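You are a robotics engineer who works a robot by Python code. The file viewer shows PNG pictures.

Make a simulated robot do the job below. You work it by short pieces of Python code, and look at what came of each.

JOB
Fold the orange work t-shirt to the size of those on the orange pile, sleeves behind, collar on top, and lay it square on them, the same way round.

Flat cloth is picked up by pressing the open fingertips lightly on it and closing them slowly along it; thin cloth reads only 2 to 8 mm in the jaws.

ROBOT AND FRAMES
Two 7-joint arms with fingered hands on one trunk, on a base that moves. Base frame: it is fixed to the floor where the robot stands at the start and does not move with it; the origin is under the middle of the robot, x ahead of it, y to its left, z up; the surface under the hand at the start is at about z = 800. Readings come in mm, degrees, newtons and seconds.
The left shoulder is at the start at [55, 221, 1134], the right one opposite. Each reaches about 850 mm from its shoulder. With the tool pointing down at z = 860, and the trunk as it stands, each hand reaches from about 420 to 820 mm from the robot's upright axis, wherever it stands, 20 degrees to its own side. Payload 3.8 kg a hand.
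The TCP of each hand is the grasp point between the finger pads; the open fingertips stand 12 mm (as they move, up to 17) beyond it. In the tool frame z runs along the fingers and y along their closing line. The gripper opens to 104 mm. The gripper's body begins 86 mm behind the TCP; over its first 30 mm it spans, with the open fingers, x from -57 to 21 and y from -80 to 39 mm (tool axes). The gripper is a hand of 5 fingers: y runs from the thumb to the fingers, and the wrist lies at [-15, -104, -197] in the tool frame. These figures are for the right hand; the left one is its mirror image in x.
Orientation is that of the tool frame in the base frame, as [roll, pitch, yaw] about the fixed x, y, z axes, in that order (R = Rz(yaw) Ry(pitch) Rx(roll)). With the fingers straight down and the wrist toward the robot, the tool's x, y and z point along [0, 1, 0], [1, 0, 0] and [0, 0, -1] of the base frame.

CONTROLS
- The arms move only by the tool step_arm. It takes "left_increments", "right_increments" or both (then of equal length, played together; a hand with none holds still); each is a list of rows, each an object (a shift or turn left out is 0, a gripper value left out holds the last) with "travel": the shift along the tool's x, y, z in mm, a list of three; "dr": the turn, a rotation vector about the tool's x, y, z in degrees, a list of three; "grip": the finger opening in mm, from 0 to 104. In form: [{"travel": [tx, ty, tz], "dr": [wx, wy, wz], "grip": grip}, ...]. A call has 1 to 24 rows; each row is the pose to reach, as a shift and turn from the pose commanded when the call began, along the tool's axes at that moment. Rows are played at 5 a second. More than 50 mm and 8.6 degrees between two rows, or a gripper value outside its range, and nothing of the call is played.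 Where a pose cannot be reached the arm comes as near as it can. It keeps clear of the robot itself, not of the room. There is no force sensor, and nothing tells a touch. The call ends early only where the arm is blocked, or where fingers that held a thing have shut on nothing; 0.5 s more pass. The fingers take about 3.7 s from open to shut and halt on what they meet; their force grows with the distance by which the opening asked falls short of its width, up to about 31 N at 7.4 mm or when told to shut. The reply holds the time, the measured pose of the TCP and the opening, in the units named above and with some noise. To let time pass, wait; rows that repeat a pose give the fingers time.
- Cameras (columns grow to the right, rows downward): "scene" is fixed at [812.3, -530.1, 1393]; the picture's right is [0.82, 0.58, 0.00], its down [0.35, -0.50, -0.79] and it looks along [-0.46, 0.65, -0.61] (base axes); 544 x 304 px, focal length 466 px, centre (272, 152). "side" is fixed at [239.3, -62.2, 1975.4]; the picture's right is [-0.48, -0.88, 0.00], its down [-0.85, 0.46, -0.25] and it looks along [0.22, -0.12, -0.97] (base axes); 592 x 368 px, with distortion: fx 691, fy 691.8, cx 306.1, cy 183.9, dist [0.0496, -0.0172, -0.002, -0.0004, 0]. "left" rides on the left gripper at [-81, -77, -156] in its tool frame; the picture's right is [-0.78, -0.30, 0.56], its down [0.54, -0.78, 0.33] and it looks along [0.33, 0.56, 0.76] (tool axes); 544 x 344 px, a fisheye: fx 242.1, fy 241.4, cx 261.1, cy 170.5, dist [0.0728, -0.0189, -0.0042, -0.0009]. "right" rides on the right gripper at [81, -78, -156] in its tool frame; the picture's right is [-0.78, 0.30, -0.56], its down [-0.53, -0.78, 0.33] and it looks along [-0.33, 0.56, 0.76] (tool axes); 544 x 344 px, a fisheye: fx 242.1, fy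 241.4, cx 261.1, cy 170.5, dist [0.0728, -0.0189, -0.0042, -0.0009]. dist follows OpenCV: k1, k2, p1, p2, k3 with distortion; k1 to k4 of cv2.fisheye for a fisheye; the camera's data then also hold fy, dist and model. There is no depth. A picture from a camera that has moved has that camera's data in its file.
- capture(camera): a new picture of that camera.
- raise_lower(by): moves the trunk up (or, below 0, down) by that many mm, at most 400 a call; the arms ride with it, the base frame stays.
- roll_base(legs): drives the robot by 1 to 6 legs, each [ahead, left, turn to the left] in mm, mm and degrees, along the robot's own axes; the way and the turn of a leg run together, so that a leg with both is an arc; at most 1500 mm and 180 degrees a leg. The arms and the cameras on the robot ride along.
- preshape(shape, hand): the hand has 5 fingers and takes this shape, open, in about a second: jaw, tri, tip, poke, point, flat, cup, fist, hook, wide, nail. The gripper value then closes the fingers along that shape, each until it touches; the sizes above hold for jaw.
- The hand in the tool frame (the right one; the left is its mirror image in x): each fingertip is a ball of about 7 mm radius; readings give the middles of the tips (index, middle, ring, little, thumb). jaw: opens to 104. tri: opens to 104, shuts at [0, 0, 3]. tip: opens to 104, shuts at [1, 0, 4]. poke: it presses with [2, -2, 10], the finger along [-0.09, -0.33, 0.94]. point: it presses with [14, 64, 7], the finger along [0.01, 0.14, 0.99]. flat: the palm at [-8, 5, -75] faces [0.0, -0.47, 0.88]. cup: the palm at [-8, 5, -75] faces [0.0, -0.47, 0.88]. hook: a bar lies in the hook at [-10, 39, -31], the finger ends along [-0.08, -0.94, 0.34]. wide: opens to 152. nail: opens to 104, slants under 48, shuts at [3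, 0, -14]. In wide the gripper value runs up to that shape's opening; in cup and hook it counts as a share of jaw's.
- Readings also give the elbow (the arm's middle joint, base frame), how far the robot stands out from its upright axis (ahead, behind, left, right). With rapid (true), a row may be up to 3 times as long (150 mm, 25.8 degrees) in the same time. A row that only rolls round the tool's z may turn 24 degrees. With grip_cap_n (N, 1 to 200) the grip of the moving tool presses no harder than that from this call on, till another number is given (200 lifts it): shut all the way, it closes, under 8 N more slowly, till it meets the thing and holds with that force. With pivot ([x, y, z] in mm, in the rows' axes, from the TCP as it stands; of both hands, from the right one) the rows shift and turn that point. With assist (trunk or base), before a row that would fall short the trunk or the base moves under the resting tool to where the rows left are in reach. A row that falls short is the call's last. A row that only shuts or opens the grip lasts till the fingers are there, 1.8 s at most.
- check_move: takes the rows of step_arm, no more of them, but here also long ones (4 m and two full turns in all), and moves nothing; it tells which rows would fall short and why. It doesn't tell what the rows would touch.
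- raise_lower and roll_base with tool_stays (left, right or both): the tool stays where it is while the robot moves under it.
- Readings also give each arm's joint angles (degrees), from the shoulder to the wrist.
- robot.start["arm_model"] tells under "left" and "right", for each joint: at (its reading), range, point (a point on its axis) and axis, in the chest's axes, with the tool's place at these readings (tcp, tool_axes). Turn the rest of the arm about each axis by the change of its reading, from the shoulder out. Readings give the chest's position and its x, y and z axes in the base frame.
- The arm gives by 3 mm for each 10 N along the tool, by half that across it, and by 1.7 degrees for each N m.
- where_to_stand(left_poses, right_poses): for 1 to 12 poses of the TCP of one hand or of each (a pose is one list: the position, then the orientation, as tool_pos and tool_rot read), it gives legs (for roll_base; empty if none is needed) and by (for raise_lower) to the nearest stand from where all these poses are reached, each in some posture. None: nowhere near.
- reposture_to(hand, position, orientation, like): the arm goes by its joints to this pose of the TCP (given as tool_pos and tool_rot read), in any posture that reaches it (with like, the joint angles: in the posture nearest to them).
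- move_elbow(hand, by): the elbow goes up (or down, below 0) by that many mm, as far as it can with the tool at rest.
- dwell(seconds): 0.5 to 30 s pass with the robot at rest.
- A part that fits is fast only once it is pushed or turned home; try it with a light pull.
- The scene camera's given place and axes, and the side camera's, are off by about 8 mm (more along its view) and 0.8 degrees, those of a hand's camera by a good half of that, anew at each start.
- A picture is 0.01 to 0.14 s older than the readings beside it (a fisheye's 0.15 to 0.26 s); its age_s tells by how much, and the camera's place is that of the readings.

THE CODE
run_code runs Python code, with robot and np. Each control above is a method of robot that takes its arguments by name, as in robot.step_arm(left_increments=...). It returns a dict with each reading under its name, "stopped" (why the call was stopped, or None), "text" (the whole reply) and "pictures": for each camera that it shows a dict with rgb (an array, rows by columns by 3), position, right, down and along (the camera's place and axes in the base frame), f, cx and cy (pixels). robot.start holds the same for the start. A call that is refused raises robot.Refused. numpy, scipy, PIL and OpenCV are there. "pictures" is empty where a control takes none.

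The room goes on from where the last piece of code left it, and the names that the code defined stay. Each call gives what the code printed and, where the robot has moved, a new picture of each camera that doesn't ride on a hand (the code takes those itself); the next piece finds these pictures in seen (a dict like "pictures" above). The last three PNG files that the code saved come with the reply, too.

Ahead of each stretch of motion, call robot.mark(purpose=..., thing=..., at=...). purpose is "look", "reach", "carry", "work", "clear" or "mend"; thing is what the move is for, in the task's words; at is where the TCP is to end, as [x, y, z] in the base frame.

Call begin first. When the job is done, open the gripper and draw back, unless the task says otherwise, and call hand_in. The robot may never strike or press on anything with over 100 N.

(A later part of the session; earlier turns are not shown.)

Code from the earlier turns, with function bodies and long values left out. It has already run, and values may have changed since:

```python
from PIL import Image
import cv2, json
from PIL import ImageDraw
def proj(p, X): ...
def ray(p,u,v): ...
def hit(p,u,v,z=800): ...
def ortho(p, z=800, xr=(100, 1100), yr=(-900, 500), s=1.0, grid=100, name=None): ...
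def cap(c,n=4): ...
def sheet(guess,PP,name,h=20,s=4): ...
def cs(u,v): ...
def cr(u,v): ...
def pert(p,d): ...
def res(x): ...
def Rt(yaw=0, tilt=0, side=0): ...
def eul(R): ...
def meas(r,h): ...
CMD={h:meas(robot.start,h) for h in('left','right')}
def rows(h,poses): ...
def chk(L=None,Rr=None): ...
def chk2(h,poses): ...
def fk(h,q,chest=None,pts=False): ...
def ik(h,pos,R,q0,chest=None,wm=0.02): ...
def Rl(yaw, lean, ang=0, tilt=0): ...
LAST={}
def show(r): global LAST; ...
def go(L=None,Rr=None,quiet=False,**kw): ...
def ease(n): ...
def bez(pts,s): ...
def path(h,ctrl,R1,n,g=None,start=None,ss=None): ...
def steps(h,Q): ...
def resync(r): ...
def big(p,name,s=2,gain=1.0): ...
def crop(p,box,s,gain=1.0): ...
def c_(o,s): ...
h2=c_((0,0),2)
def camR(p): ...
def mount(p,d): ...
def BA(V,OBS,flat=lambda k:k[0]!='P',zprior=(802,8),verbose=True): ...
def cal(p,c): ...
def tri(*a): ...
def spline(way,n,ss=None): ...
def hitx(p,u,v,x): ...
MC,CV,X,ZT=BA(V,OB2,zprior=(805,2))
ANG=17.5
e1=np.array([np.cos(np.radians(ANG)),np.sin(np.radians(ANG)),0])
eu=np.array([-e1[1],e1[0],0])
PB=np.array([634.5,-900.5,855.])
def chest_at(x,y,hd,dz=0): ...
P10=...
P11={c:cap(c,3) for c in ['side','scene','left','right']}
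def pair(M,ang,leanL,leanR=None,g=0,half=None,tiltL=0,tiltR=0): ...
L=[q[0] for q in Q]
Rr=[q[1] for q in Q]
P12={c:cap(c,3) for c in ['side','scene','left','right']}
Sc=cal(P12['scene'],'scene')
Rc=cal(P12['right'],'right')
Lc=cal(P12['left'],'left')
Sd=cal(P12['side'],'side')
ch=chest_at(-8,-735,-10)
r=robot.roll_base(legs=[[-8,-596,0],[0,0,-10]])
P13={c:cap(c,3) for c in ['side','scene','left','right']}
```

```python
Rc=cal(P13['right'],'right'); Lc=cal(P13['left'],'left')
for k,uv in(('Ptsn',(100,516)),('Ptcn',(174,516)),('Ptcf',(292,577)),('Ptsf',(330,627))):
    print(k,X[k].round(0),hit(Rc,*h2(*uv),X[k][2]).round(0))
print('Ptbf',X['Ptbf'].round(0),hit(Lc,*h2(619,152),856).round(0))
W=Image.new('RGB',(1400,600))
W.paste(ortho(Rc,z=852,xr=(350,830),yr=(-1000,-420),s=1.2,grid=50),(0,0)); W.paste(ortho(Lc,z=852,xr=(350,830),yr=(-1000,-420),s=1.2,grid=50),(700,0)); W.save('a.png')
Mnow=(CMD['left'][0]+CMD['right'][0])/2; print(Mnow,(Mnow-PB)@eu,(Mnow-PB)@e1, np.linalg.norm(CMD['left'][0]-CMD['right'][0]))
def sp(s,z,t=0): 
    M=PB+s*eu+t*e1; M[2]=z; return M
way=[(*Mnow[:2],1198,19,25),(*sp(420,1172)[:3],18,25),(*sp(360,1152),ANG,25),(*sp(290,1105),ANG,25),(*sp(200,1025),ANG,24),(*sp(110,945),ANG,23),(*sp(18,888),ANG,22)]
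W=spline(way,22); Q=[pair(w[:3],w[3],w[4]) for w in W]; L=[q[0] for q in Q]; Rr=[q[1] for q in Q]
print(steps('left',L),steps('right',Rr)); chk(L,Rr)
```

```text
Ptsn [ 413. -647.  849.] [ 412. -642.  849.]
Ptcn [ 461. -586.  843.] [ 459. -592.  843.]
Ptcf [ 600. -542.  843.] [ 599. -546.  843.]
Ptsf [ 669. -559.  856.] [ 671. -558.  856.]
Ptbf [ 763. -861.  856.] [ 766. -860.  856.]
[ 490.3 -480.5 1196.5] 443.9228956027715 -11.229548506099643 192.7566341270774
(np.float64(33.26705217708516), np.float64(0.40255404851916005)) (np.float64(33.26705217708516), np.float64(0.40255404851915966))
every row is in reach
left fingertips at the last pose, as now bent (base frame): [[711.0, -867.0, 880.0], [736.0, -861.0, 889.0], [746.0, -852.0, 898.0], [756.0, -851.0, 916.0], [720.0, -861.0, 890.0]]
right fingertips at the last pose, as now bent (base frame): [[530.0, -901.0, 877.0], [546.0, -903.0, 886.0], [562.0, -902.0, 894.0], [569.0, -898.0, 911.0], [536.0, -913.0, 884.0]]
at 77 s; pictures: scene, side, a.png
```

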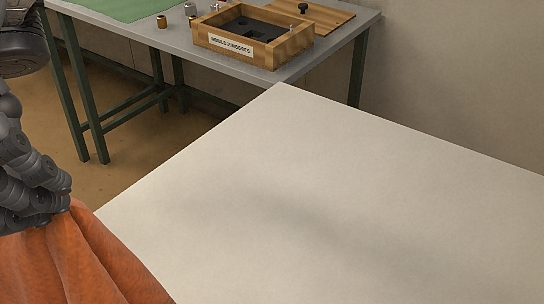

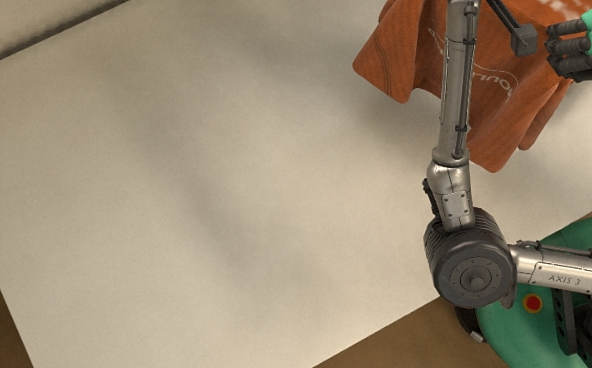

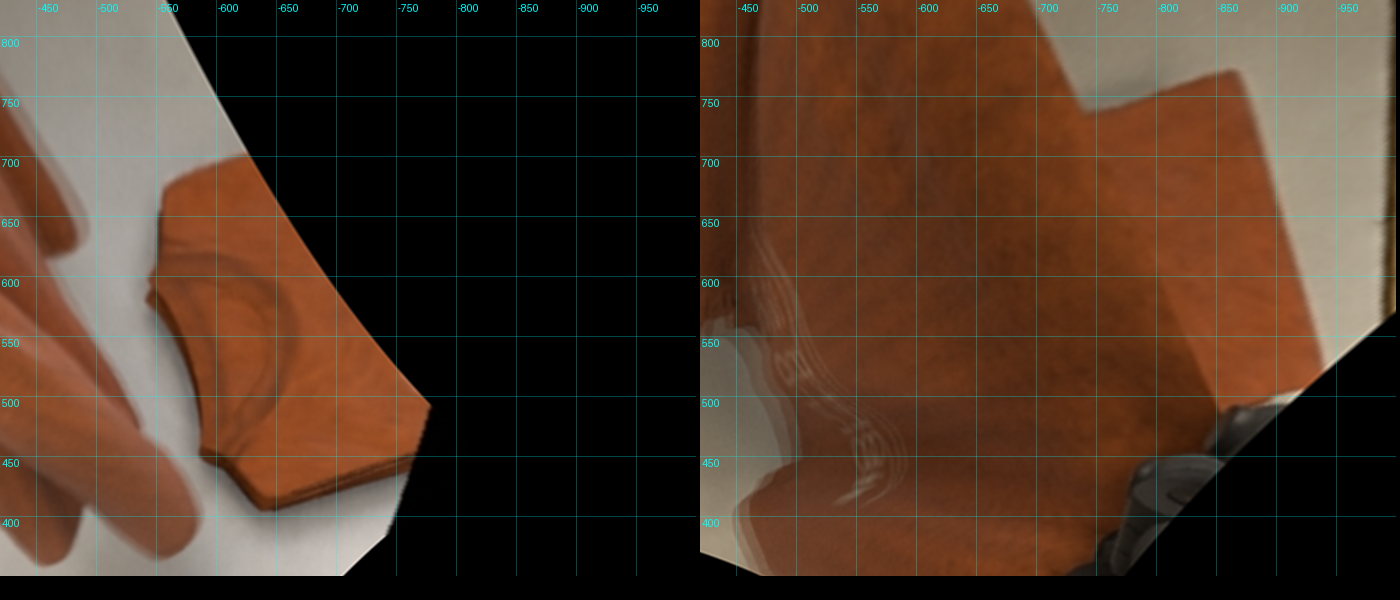

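```python
PB=np.array([637,-901,855.])
robot.mark(purpose='carry',thing='orange work t-shirt, onto the orange pile',at=[722,-855,890])
way=[(*Mnow[:2],1198,19,25),(*sp(410,1170,-4),18,25),(*sp(350,1160,-2),ANG,25),(*sp(290,1133,-2),ANG,25),(*sp(190,1045,-2),ANG,24)]
W=spline(way,14); Q=[pair(w[:3],w[3],w[4]) for w in W]; L=[q[0] for q in Q]; Rr=[q[1] for q in Q]
r=go(L,Rr)
P14={c:cap(c,1) for c in ['side','left','right']}
big(P14['left'],'l.png'); big(P14['right'],'r.png',2,1.3); crop(P14['side'],(350,0,592,180),4).save('s.png')
```

```text
t 80.2 stopped None base [-9.4, -736.4, -10.0] chest [8.2, -739.6, 1138.3]
left [670.3, -692.8, 1045.1] [180.0, -24.1, 17.5] gap 1.9 err [ 0.3 -1.4  0.1] q [92.4, 40.9, -63.6, 82.3, 78.1, -68.0, -32.0] elb [350.0, -402.2, 1118.1]
   tips [[-15.5, 8.3, 2.7], [12.2, 9.0, 3.2], [27.9, 4.1, 0.9], [43.2, 6.0, -12.4], [-1.5, 5.1, -2.0]]
right [486.7, -750.1, 1041.2] [-179.9, 24.3, -162.3] gap 0.7 err [ 0.8 -0.7 -0.3] q [106.2, 28.7, -83.3, 94.5, 114.6, -59.8, -62.6] elb [252.1, -1123.9, 1168.8]
   tips [[5.4, 12.8, 4.6], [-10.8, 5.3, 3.3], [-27.8, 3.1, 0.7], [-41.6, 3.8, -11.5], [1.4, -0.2, 0.1]]
at 80 s; pictures: scene, side, l.png, r.png, s.png
```

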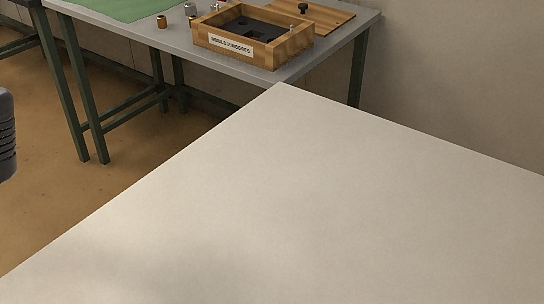

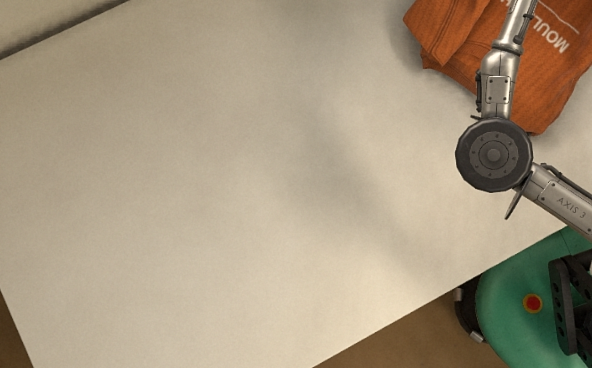

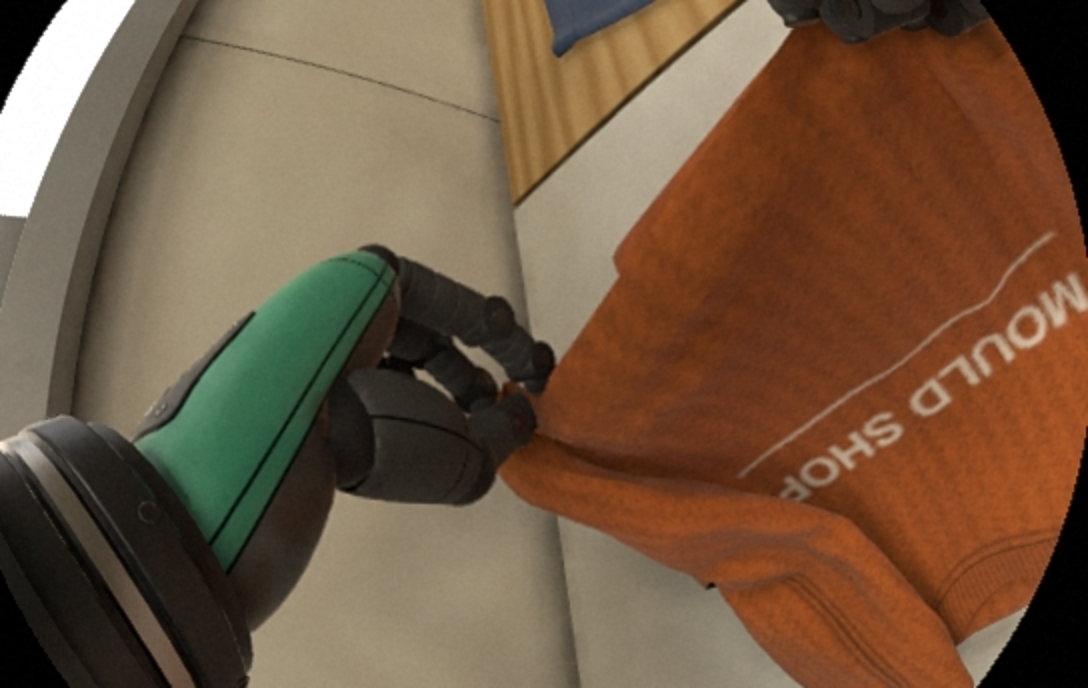

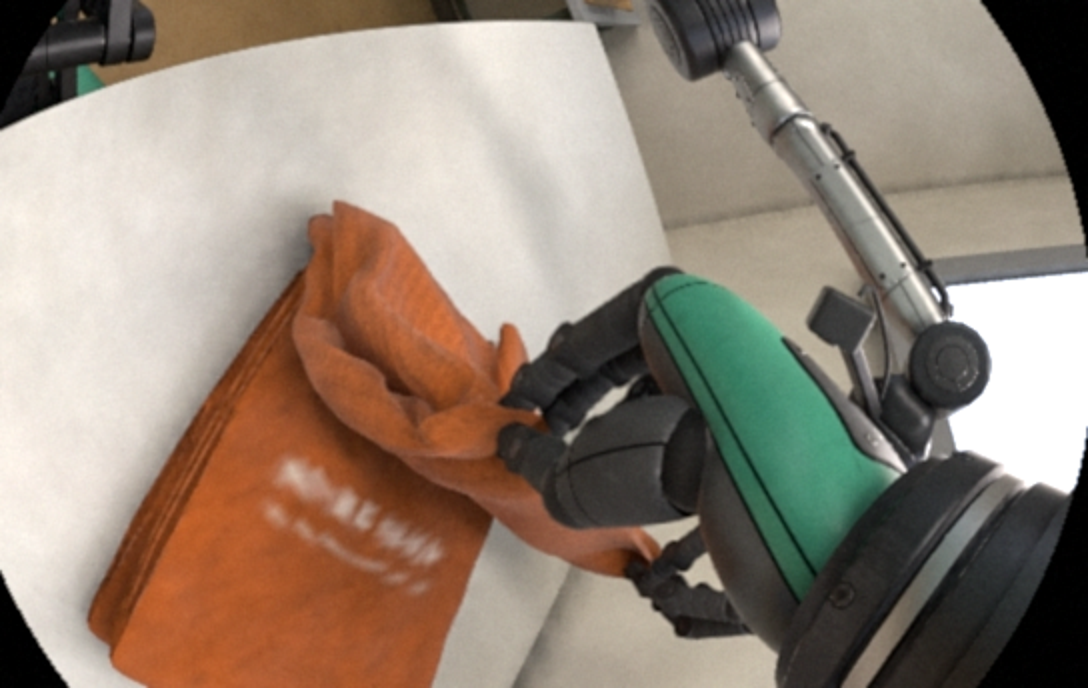

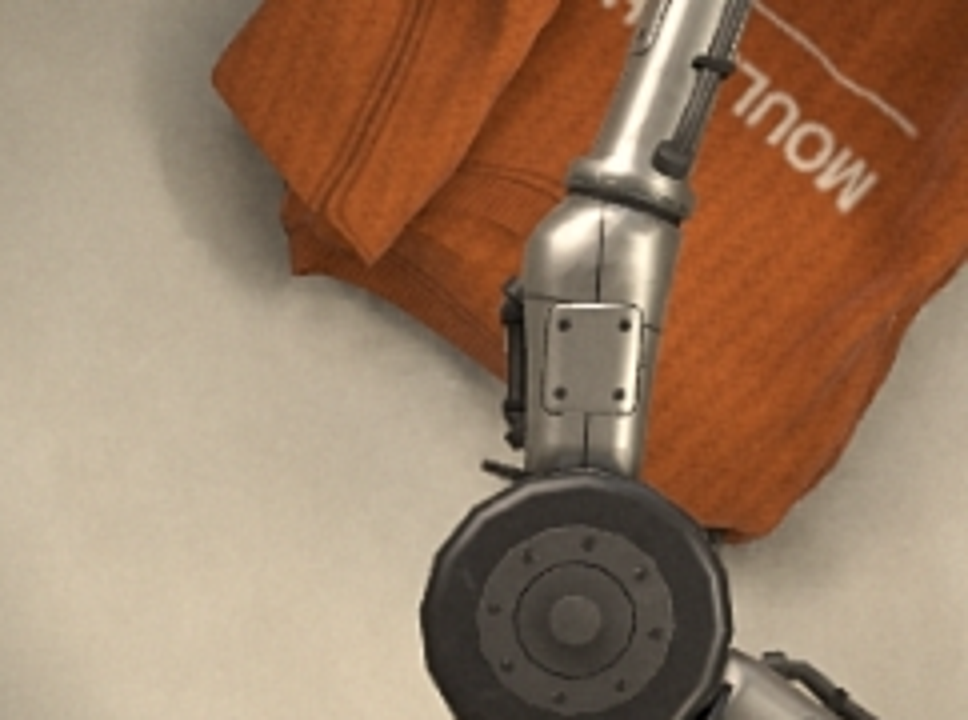

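```python
Sd=cal(P14['side'],'side'); Lc=cal(P14['left'],'left'); Rc=cal(P14['right'],'right')
W=Image.new('RGB',(1500,800))
W.paste(ortho(Sd,z=875,xr=(330,780),yr=(-850,-420),s=1.7,grid=50),(0,0)); W.paste(ortho(Lc,z=875,xr=(330,780),yr=(-850,-420),s=1.7,grid=50),(750,0)); W.save('a.png')
crop(P13['side'],(330,0,592,200),5).save('b.png')
crop(P14['right'],(120,80,340,310),5,1.2).save('c.png')
```

```text
at 80 s; pictures: a.png, b.png, c.png
```

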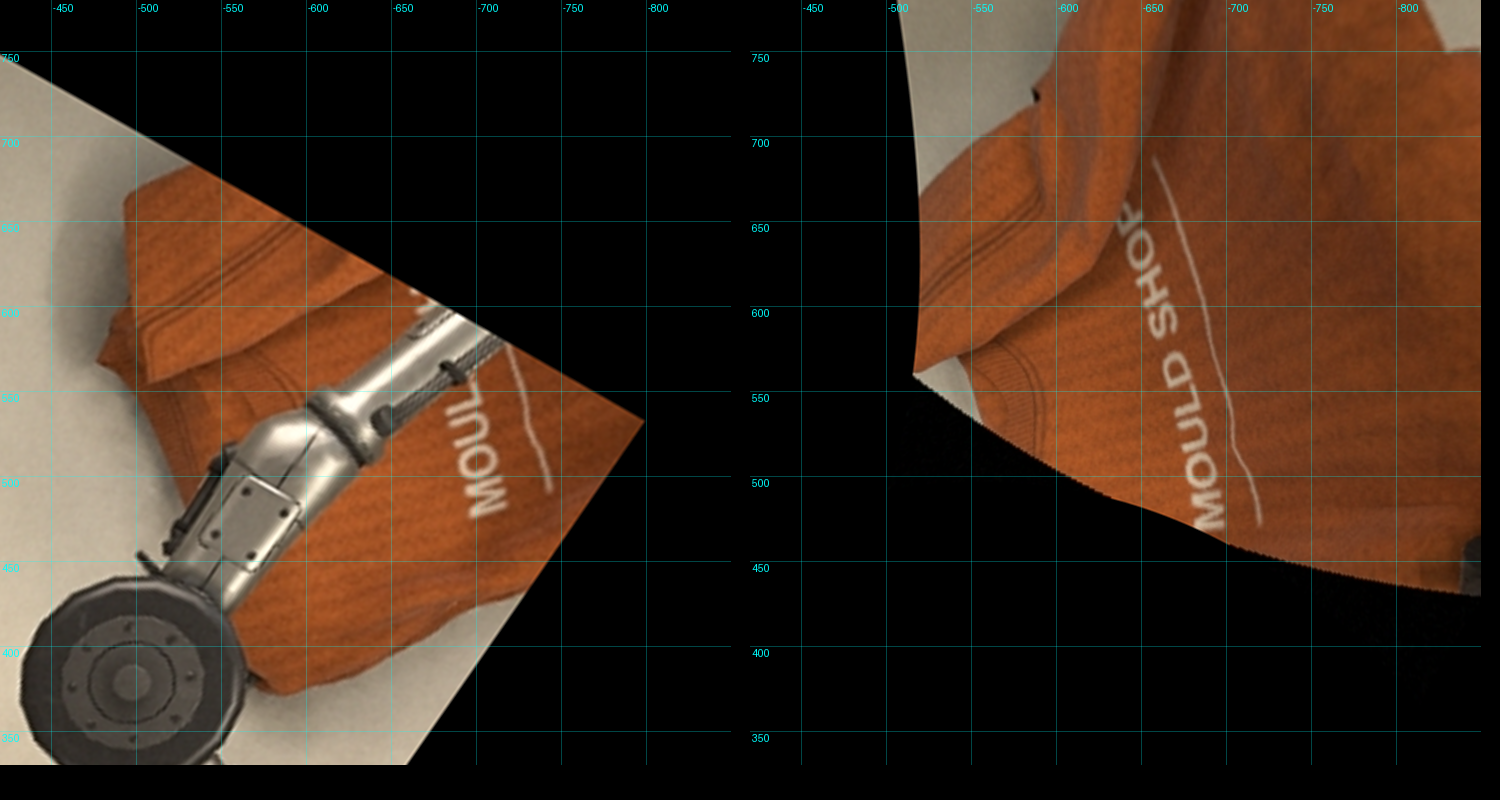

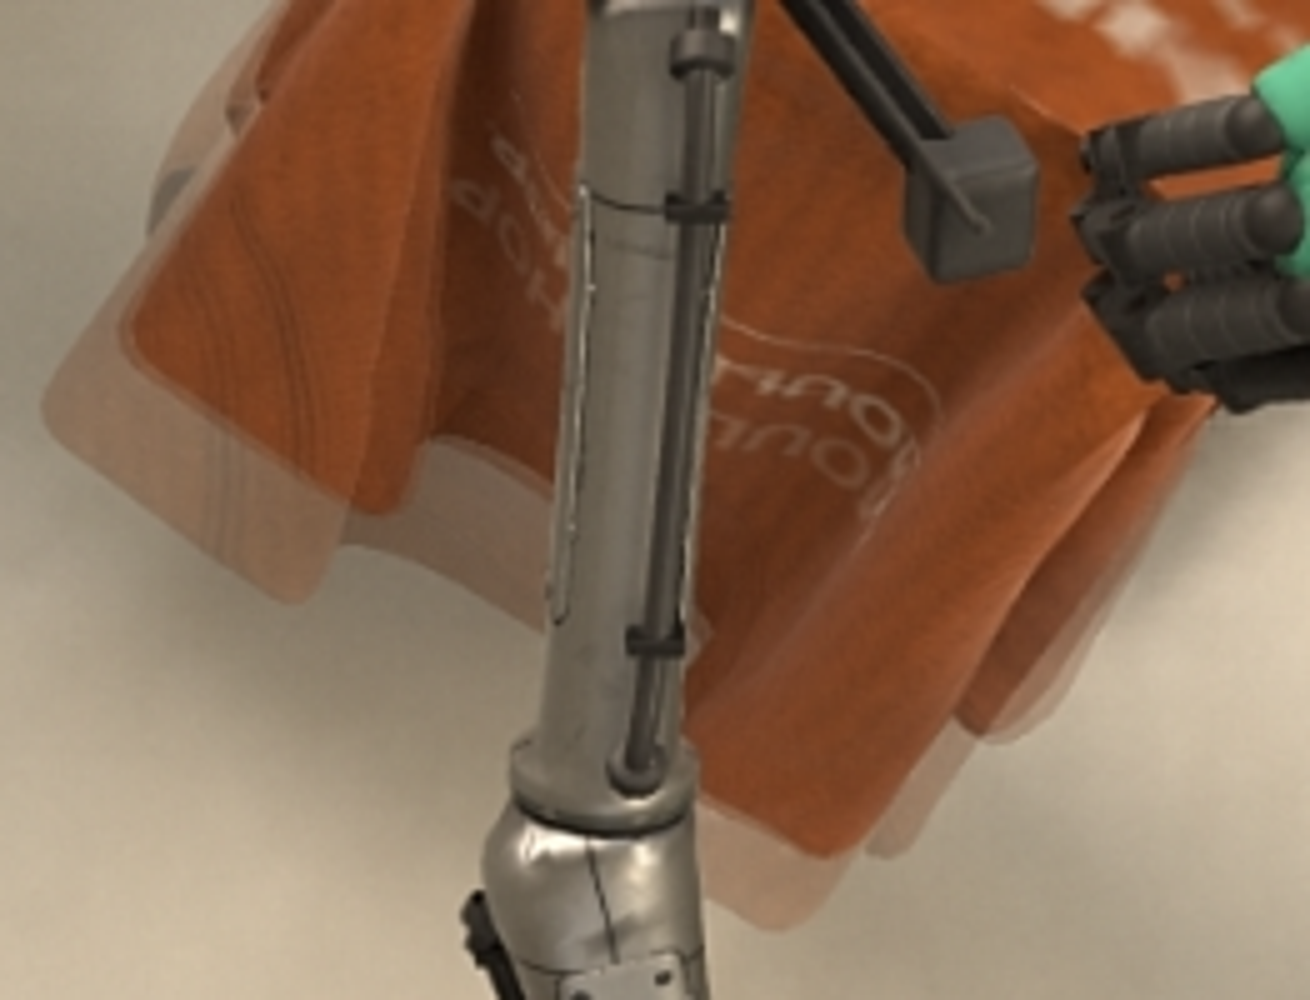

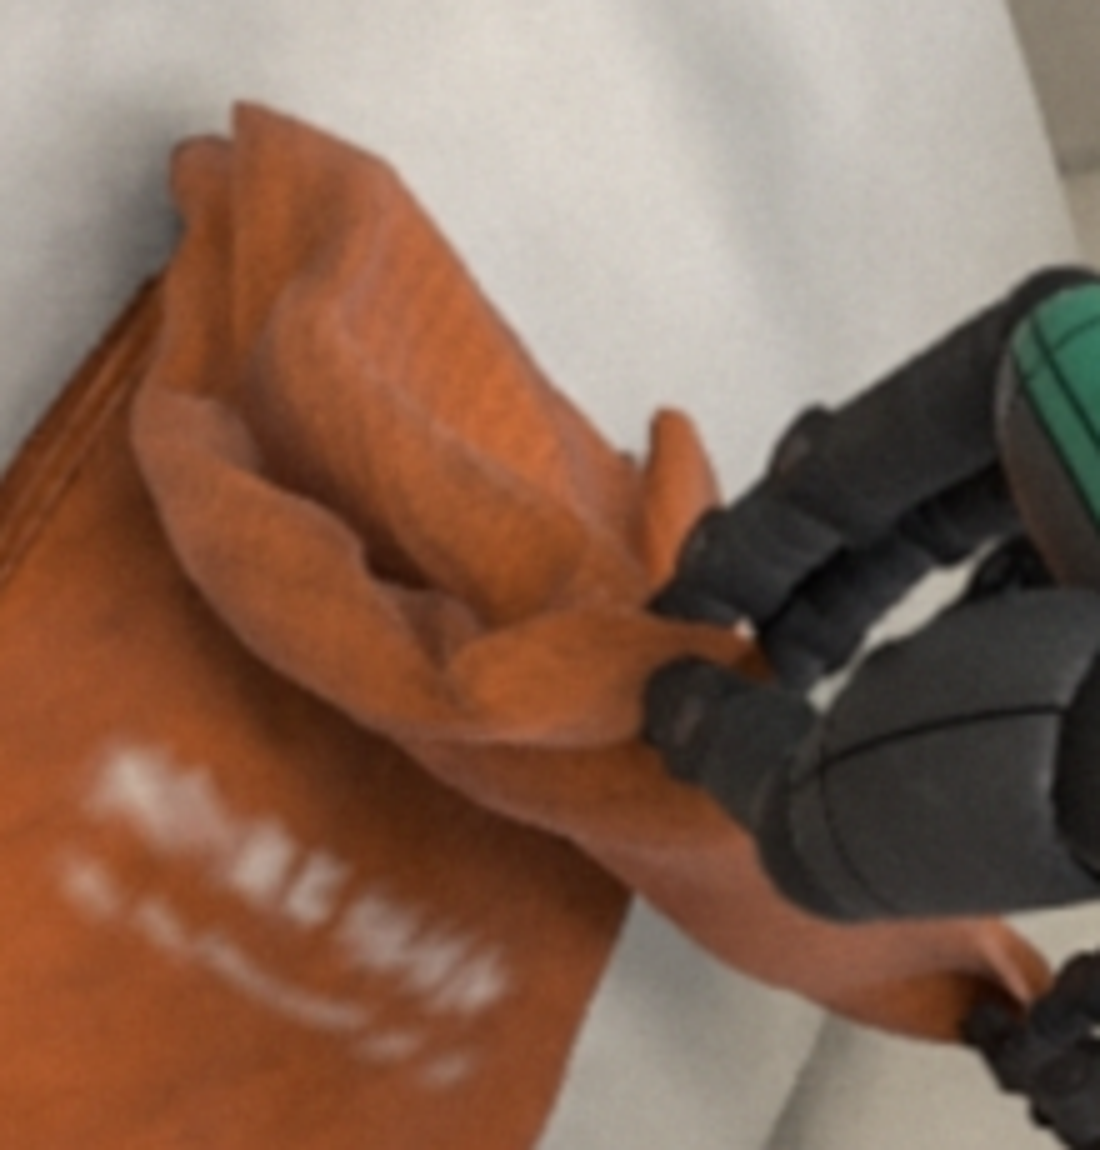

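```python
way=[(*sp(190,1045,-2),ANG,24),(*sp(110,965,2),ANG,23),(*sp(55,915,4),ANG,22),(*sp(16,890,5),ANG,22)]
W=spline(way,12); Q=[pair(w[:3],w[3],w[4]) for w in W]; L=[q[0] for q in Q]; Rr=[q[1] for q in Q]
c=chk(L,Rr)
if 'every row' in c['text']:
    r=go(L,Rr)
    P15={c:cap(c,2) for c in ['side','left','right']}
    big(P15['left'],'l.png'); big(P15['right'],'r.png',2,1.3); crop(P15['side'],(350,0,592,180),4).save('s.png')
```

```text
every row is in reach
left fingertips at the last pose, as now bent (base frame): [[719.0, -868.0, 882.0], [743.0, -862.0, 892.0], [754.0, -853.0, 900.0], [764.0, -852.0, 918.0], [728.0, -862.0, 892.0]]
right fingertips at the last pose, as now bent (base frame): [[538.0, -902.0, 880.0], [555.0, -904.0, 888.0], [570.0, -903.0, 896.0], [577.0, -899.0, 913.0], [544.0, -914.0, 886.0]]
t 83.1 stopped None base [-9.4, -736.4, -10.0] chest [7.8, -739.5, 1138.8]
left [728.8, -855.9, 890.6] [-179.9, -22.3, 17.6] gap 1.9 err [-0.2 -0.7  0.6] q [86.7, 3.5, -67.9, 35.5, 71.3, -49.9, -42.7] elb [368.0, -588.0, 1081.0]
   tips [[-15.5, 8.3, 2.7], [12.2, 9.0, 3.2], [27.9, 4.1, 0.9], [43.2, 6.0, -12.4], [-1.5, 5.1, -2.0]]
right [546.1, -914.0, 887.0] [180.0, 22.3, -162.4] gap 0.7 err [ 1.2 -0.7  0.5] q [89.6, 38.9, -85.4, 78.1, 119.6, -63.2, -96.0] elb [219.0, -1165.0, 1095.0]
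   tips [[5.4, 12.8, 4.6], [-10.8, 5.3, 3.3], [-27.8, 3.1, 0.7], [-41.6, 3.8, -11.5], [1.4, -0.2, 0.1]]
at 83 s; pictures: scene, side, l.png, r.png, s.png
```

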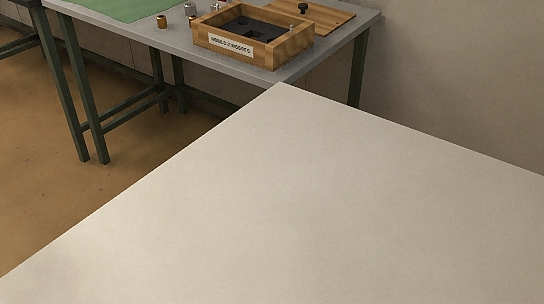

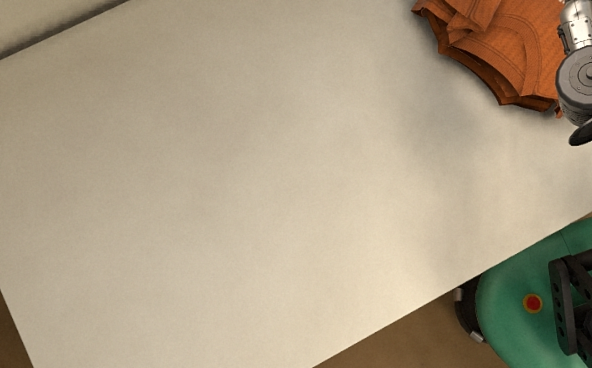

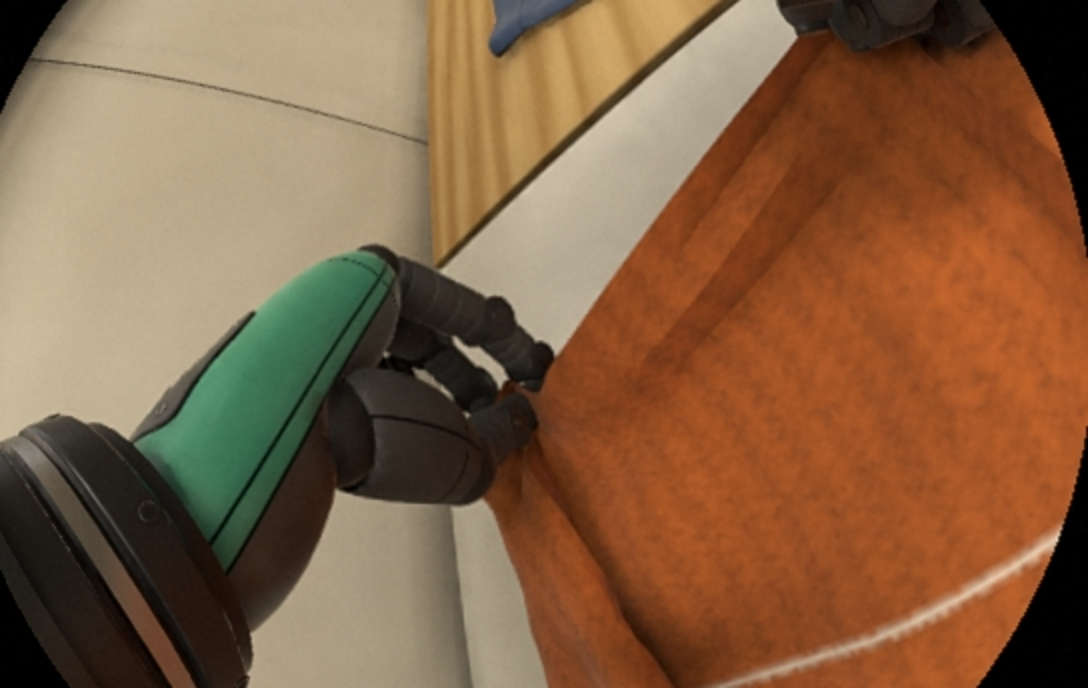

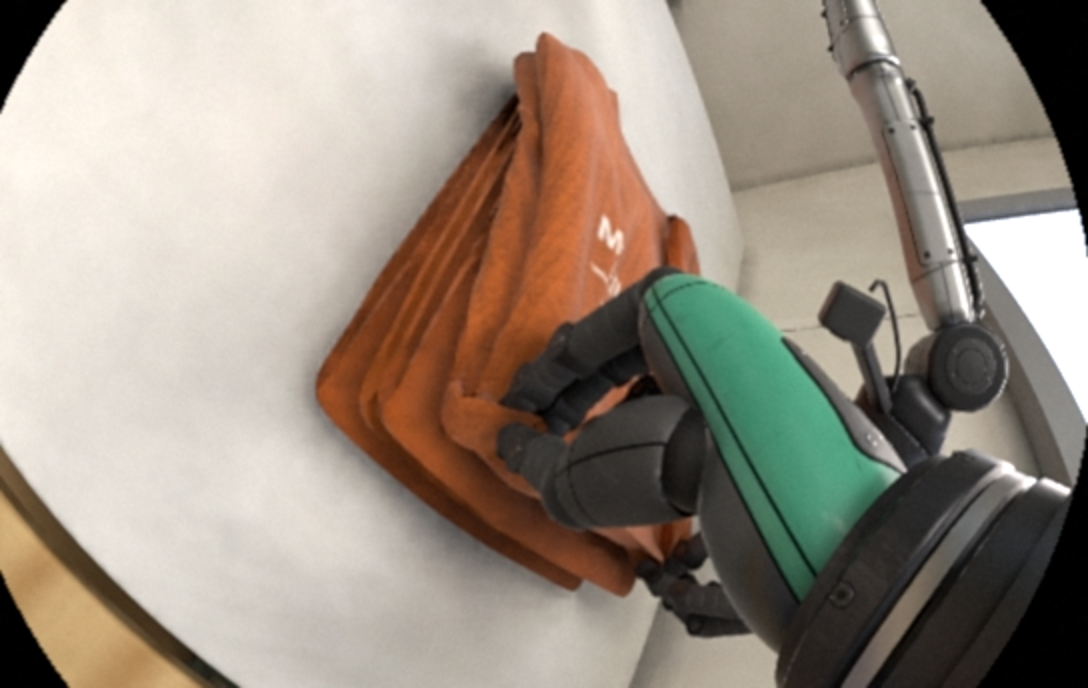

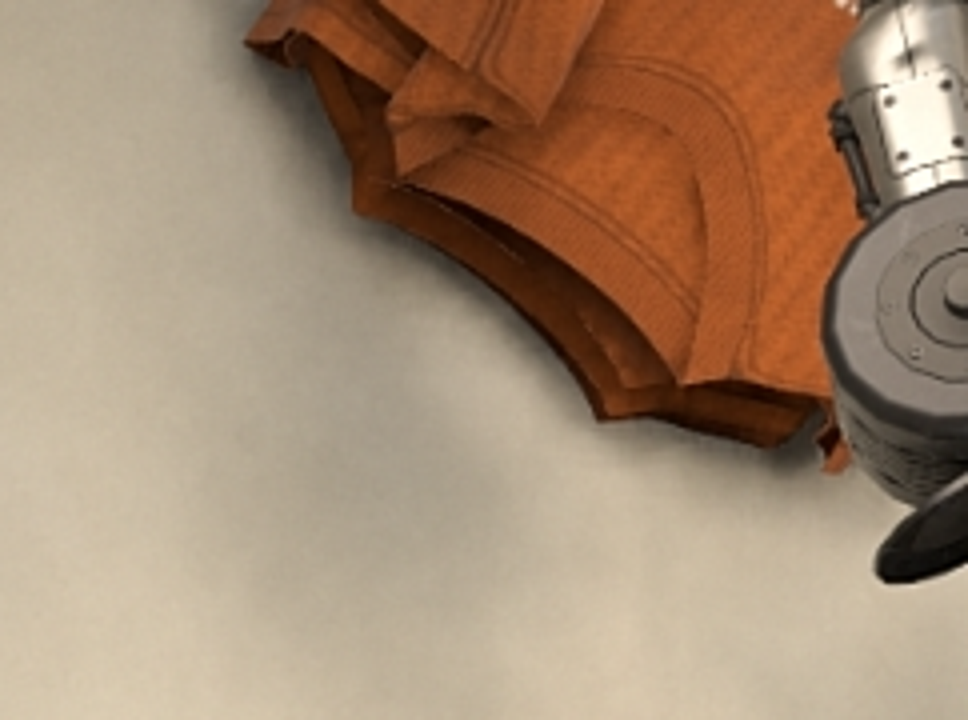

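```python
robot.mark(purpose='clear',thing='orange work t-shirt, on the orange pile',at=[690,-740,1060])
rel=[(14,890,10),(11,891,18),(8,893,25),(6,897,31),(6,906,37),(10,925,42),(22,955,47),(45,990,50),(75,1025,50),(105,1050,50),(125,1062,50)]
Q=[pair(sp(s,z,5),ANG,22,g=g) for s,z,g in rel]; L=[q[0] for q in Q]; Rr=[q[1] for q in Q]
c=chk(L,Rr)
if 'every row' in c['text']:
    r=go(L,Rr)
    P16={c:cap(c,4) for c in ['side','left','right']}
    big(P16['left'],'l.png'); big(P16['right'],'r.png',2,1.3); crop(P16['side'],(350,0,592,180),4).save('s.png')
```

```text
every row is in reach
left fingertips at the last pose, as now bent (base frame): [[686.0, -764.0, 1054.0], [710.0, -758.0, 1064.0], [721.0, -749.0, 1072.0], [731.0, -748.0, 1090.0], [695.0, -758.0, 1064.0]]
right fingertips at the last pose, as now bent (base frame): [[505.0, -798.0, 1052.0], [522.0, -801.0, 1060.0], [537.0, -799.0, 1068.0], [544.0, -796.0, 1085.0], [511.0, -810.0, 1058.0]]
t 86.7 stopped None base [-9.4, -736.4, -10.0] chest [7.3, -739.5, 1140.6]
left [695.9, -752.8, 1063.3] [180.0, -22.2, 17.5] gap 49.6 err [-0.3 -1.5  1.3] q [97.0, 27.0, -64.8, 65.7, 77.7, -69.0, -33.8] elb [372.0, -468.9, 1139.0]
   tips [[-6.0, 32.6, 4.2], [10.6, 31.2, 4.1], [28.2, 32.1, 0.5], [43.2, 34.3, -12.0], [-0.2, -33.1, 2.7]]
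right [512.4, -809.4, 1058.2] [179.8, 22.1, -162.6] gap 49.2 err [ 0.3 -0.1 -0.3] q [106.0, 31.6, -81.4, 86.3, 120.3, -68.0, -71.4] elb [242.0, -1135.9, 1172.0]
   tips [[6.3, 31.9, 3.9], [-11.2, 32.2, 3.8], [-27.7, 33.6, -0.2], [-43.0, 33.9, -11.9], [0.5, -32.7, 3.0]]
at 87 s; pictures: scene, side, l.png, r.png, s.png
```

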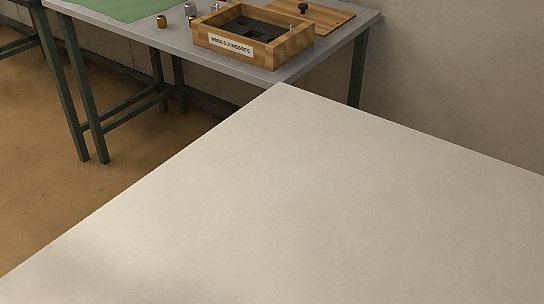

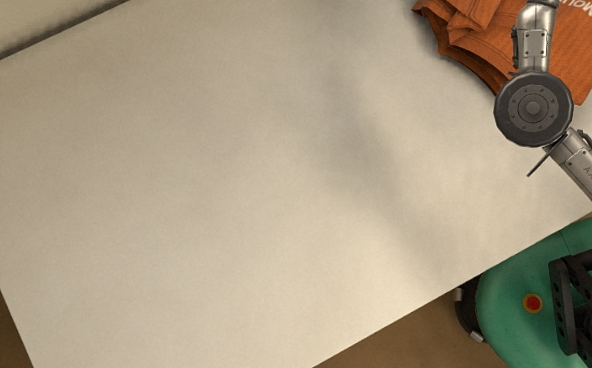

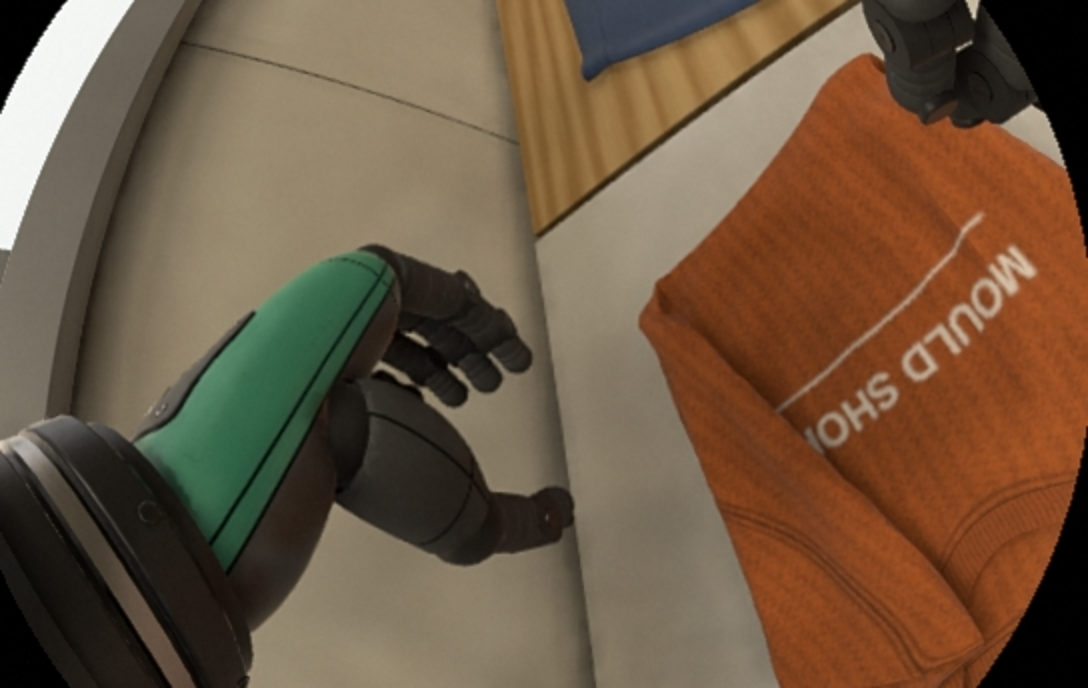

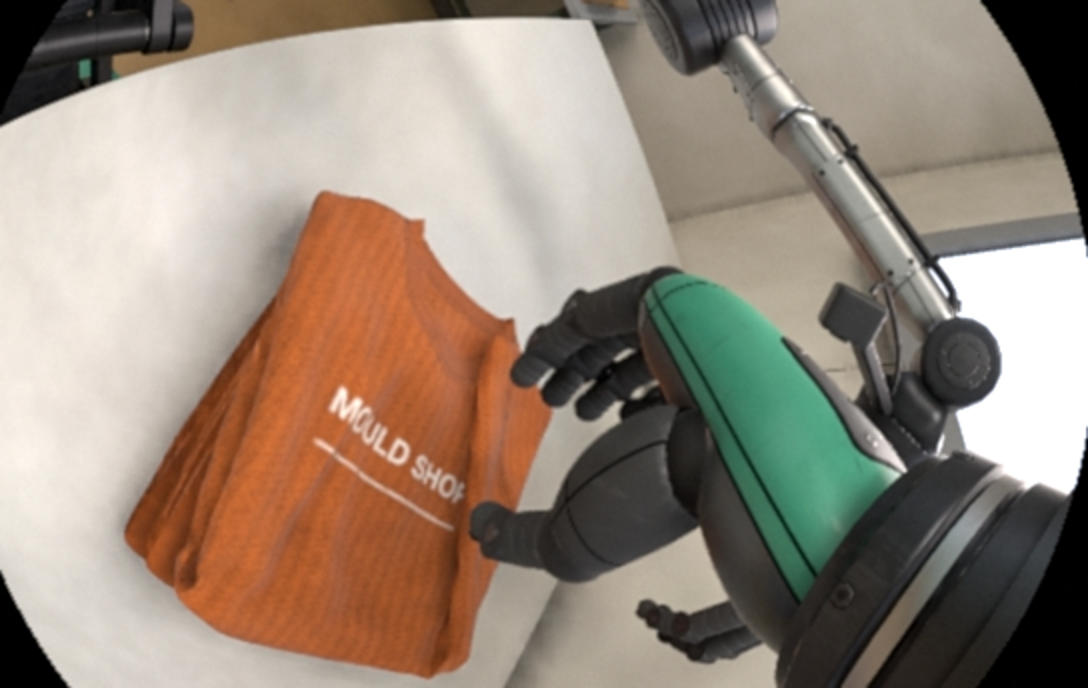

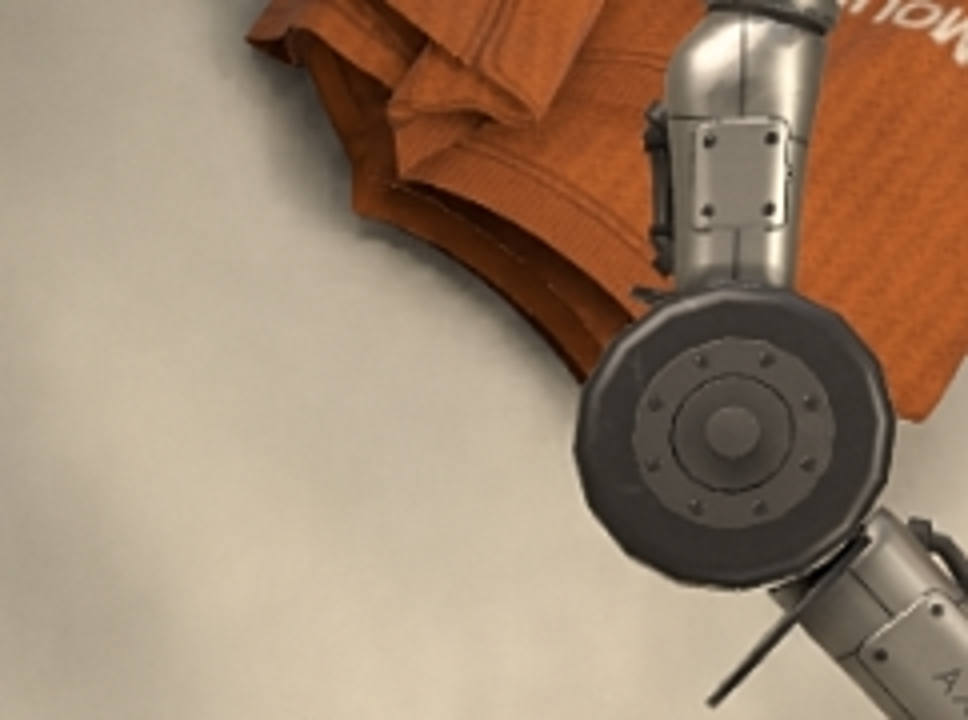

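```python
def st(Xp): d=np.array(Xp)-PB; return np.array([d@eu,d@e1,Xp[2]]).round(0)
OUT=[st(X[k])[:2] for k in('Ptsn','Ptcn','Ptcf','Ptsf')]+[(0,135),(0,-135)]
def portho(p,z=880,sr=(-80,440),tr=(-220,260),s=1.4,gain=1.0):
    ts=np.arange(tr[1],tr[0],-1/s); ss=np.arange(sr[1],sr[0],-1/s)
    S_,T_=np.meshgrid(ss,ts); Wd=PB+S_[...,None]*eu+T_[...,None]*e1; Wd[...,2]=z
    uv=proj(p,Wd).astype(np.float32)
    im=Image.fromarray(np.clip(cv2.remap(p['rgb'],uv[...,0],uv[...,1],cv2.INTER_CUBIC)*gain,0,255).astype(np.uint8)); d=ImageDraw.Draw(im,'RGBA')
    f=lambda a,b:((sr[1]-a)*s,(tr[1]-b)*s)
    for t in range(-400,400,50): d.line([f(sr[0],t),f(sr[1],t)],fill=(0,255,255,50)); d.text(f(sr[1],t),str(t),fill=(0,255,255))
    for a in range(-200,600,50): d.line([f(a,tr[0]),f(a,tr[1])],fill=(0,255,255,50)); d.text(f(a,tr[1]),str(a),fill=(0,255,255))
    d.line([f(*o) for o in OUT+[OUT[0]]],fill=(255,255,0,160))
    return im
def pview(PP,z=880,name='a.png',which=('side','left','right'),**kw):
    ims=[portho(cal(PP[c],c),z,gain=1.25 if c=='right' else 1.1,**kw) for c in which]
    w,h=ims[0].size; n=len(ims); W=Image.new('RGB',(w*min(n,2),h*((n+1)//2)))
    for i,im in enumerate(ims): W.paste(im,((i%2)*w,(i//2)*h))
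    W.save(name)
Sd=cal(P16['side'],'side'); Lc=cal(P16['left'],'left'); Rc=cal(P16['right'],'right'); c5=c_((350,0),4)
for nm,a in dict(lineN=((Lc,h2(984,212)),(Rc,h2(315,441))),M=((Lc,h2(1025,262)),(Rc,h2(340,402))),cornerF=((Lc,h2(657,284)),(Rc,h2(430,676))),bandtip=((Lc,h2(982,648)),(Sd,c5(537,121))),shN=((Rc,h2(324,192)),(Sd,c5(920,420))),collarF=((Rc,h2(513,319)),(Sd,c5(400,178)))).items():
    Xp,e=tri(*a); print(nm,Xp,st(Xp),e)
pview(P16,880)
```

```text
lineN [ 521.  -809.   894.2] [123. -83. 894.] [array([-1.3, -0.3]), array([-0.2, -1.1])]
M [ 513.2 -777.4  894.6] [155. -81. 895.] [array([-2.1, -0.5]), array([-0.2, -1.7])]
cornerF [ 737.  -868.2  889. ] [  1. 105. 889.] [array([0.4, 0.1]), array([0.2, 0.3])]
bandtip [ 574.3 -598.3  889.9] [308.  31. 890.] [array([ 2.1, -1. ]), array([-0.9, -1.1])]
shN [ 386.4 -677.2  862.7] [ 289. -172.  863.] [array([-1.2, -1.6]), array([-1.2, -1.4])]
collarF [ 588.6 -544.1  868.5] [355.  61. 868.] [array([-1. , -1.3]), array([-0.6, -2. ])]
at 87 s; pictures: a.png
```

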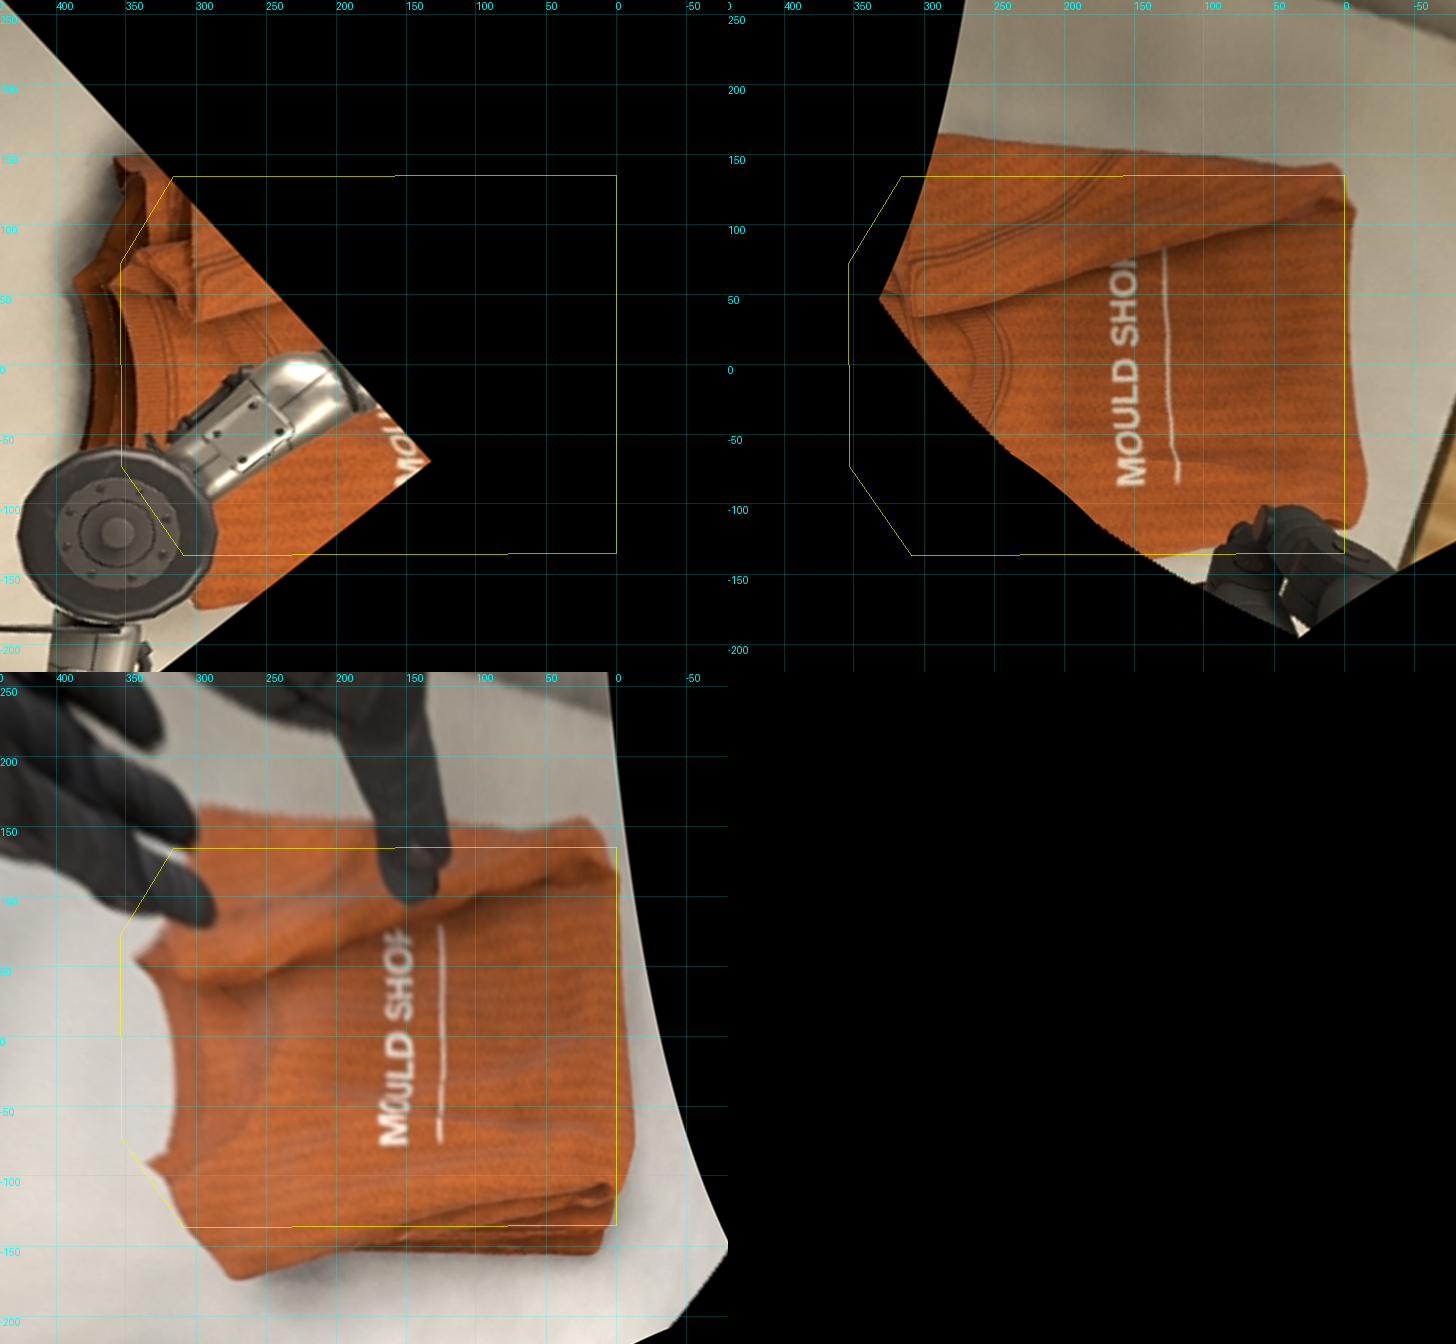

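```python
p=cap('side',8); crop(p,(400,0,520,70),10,1.15).save('a.png')
crop(P15['right'],(140,0,380,310),4,1.25).save('b.png')
print('blue',st(hit(Lc,*h2(592,78),810)),'table corner',st(hit(Lc,*h2(538,238),805)))
```

```text
blue [-348.   57.  810.] table corner [-250.  257.  805.]
at 87 s; pictures: a.png, b.png
```

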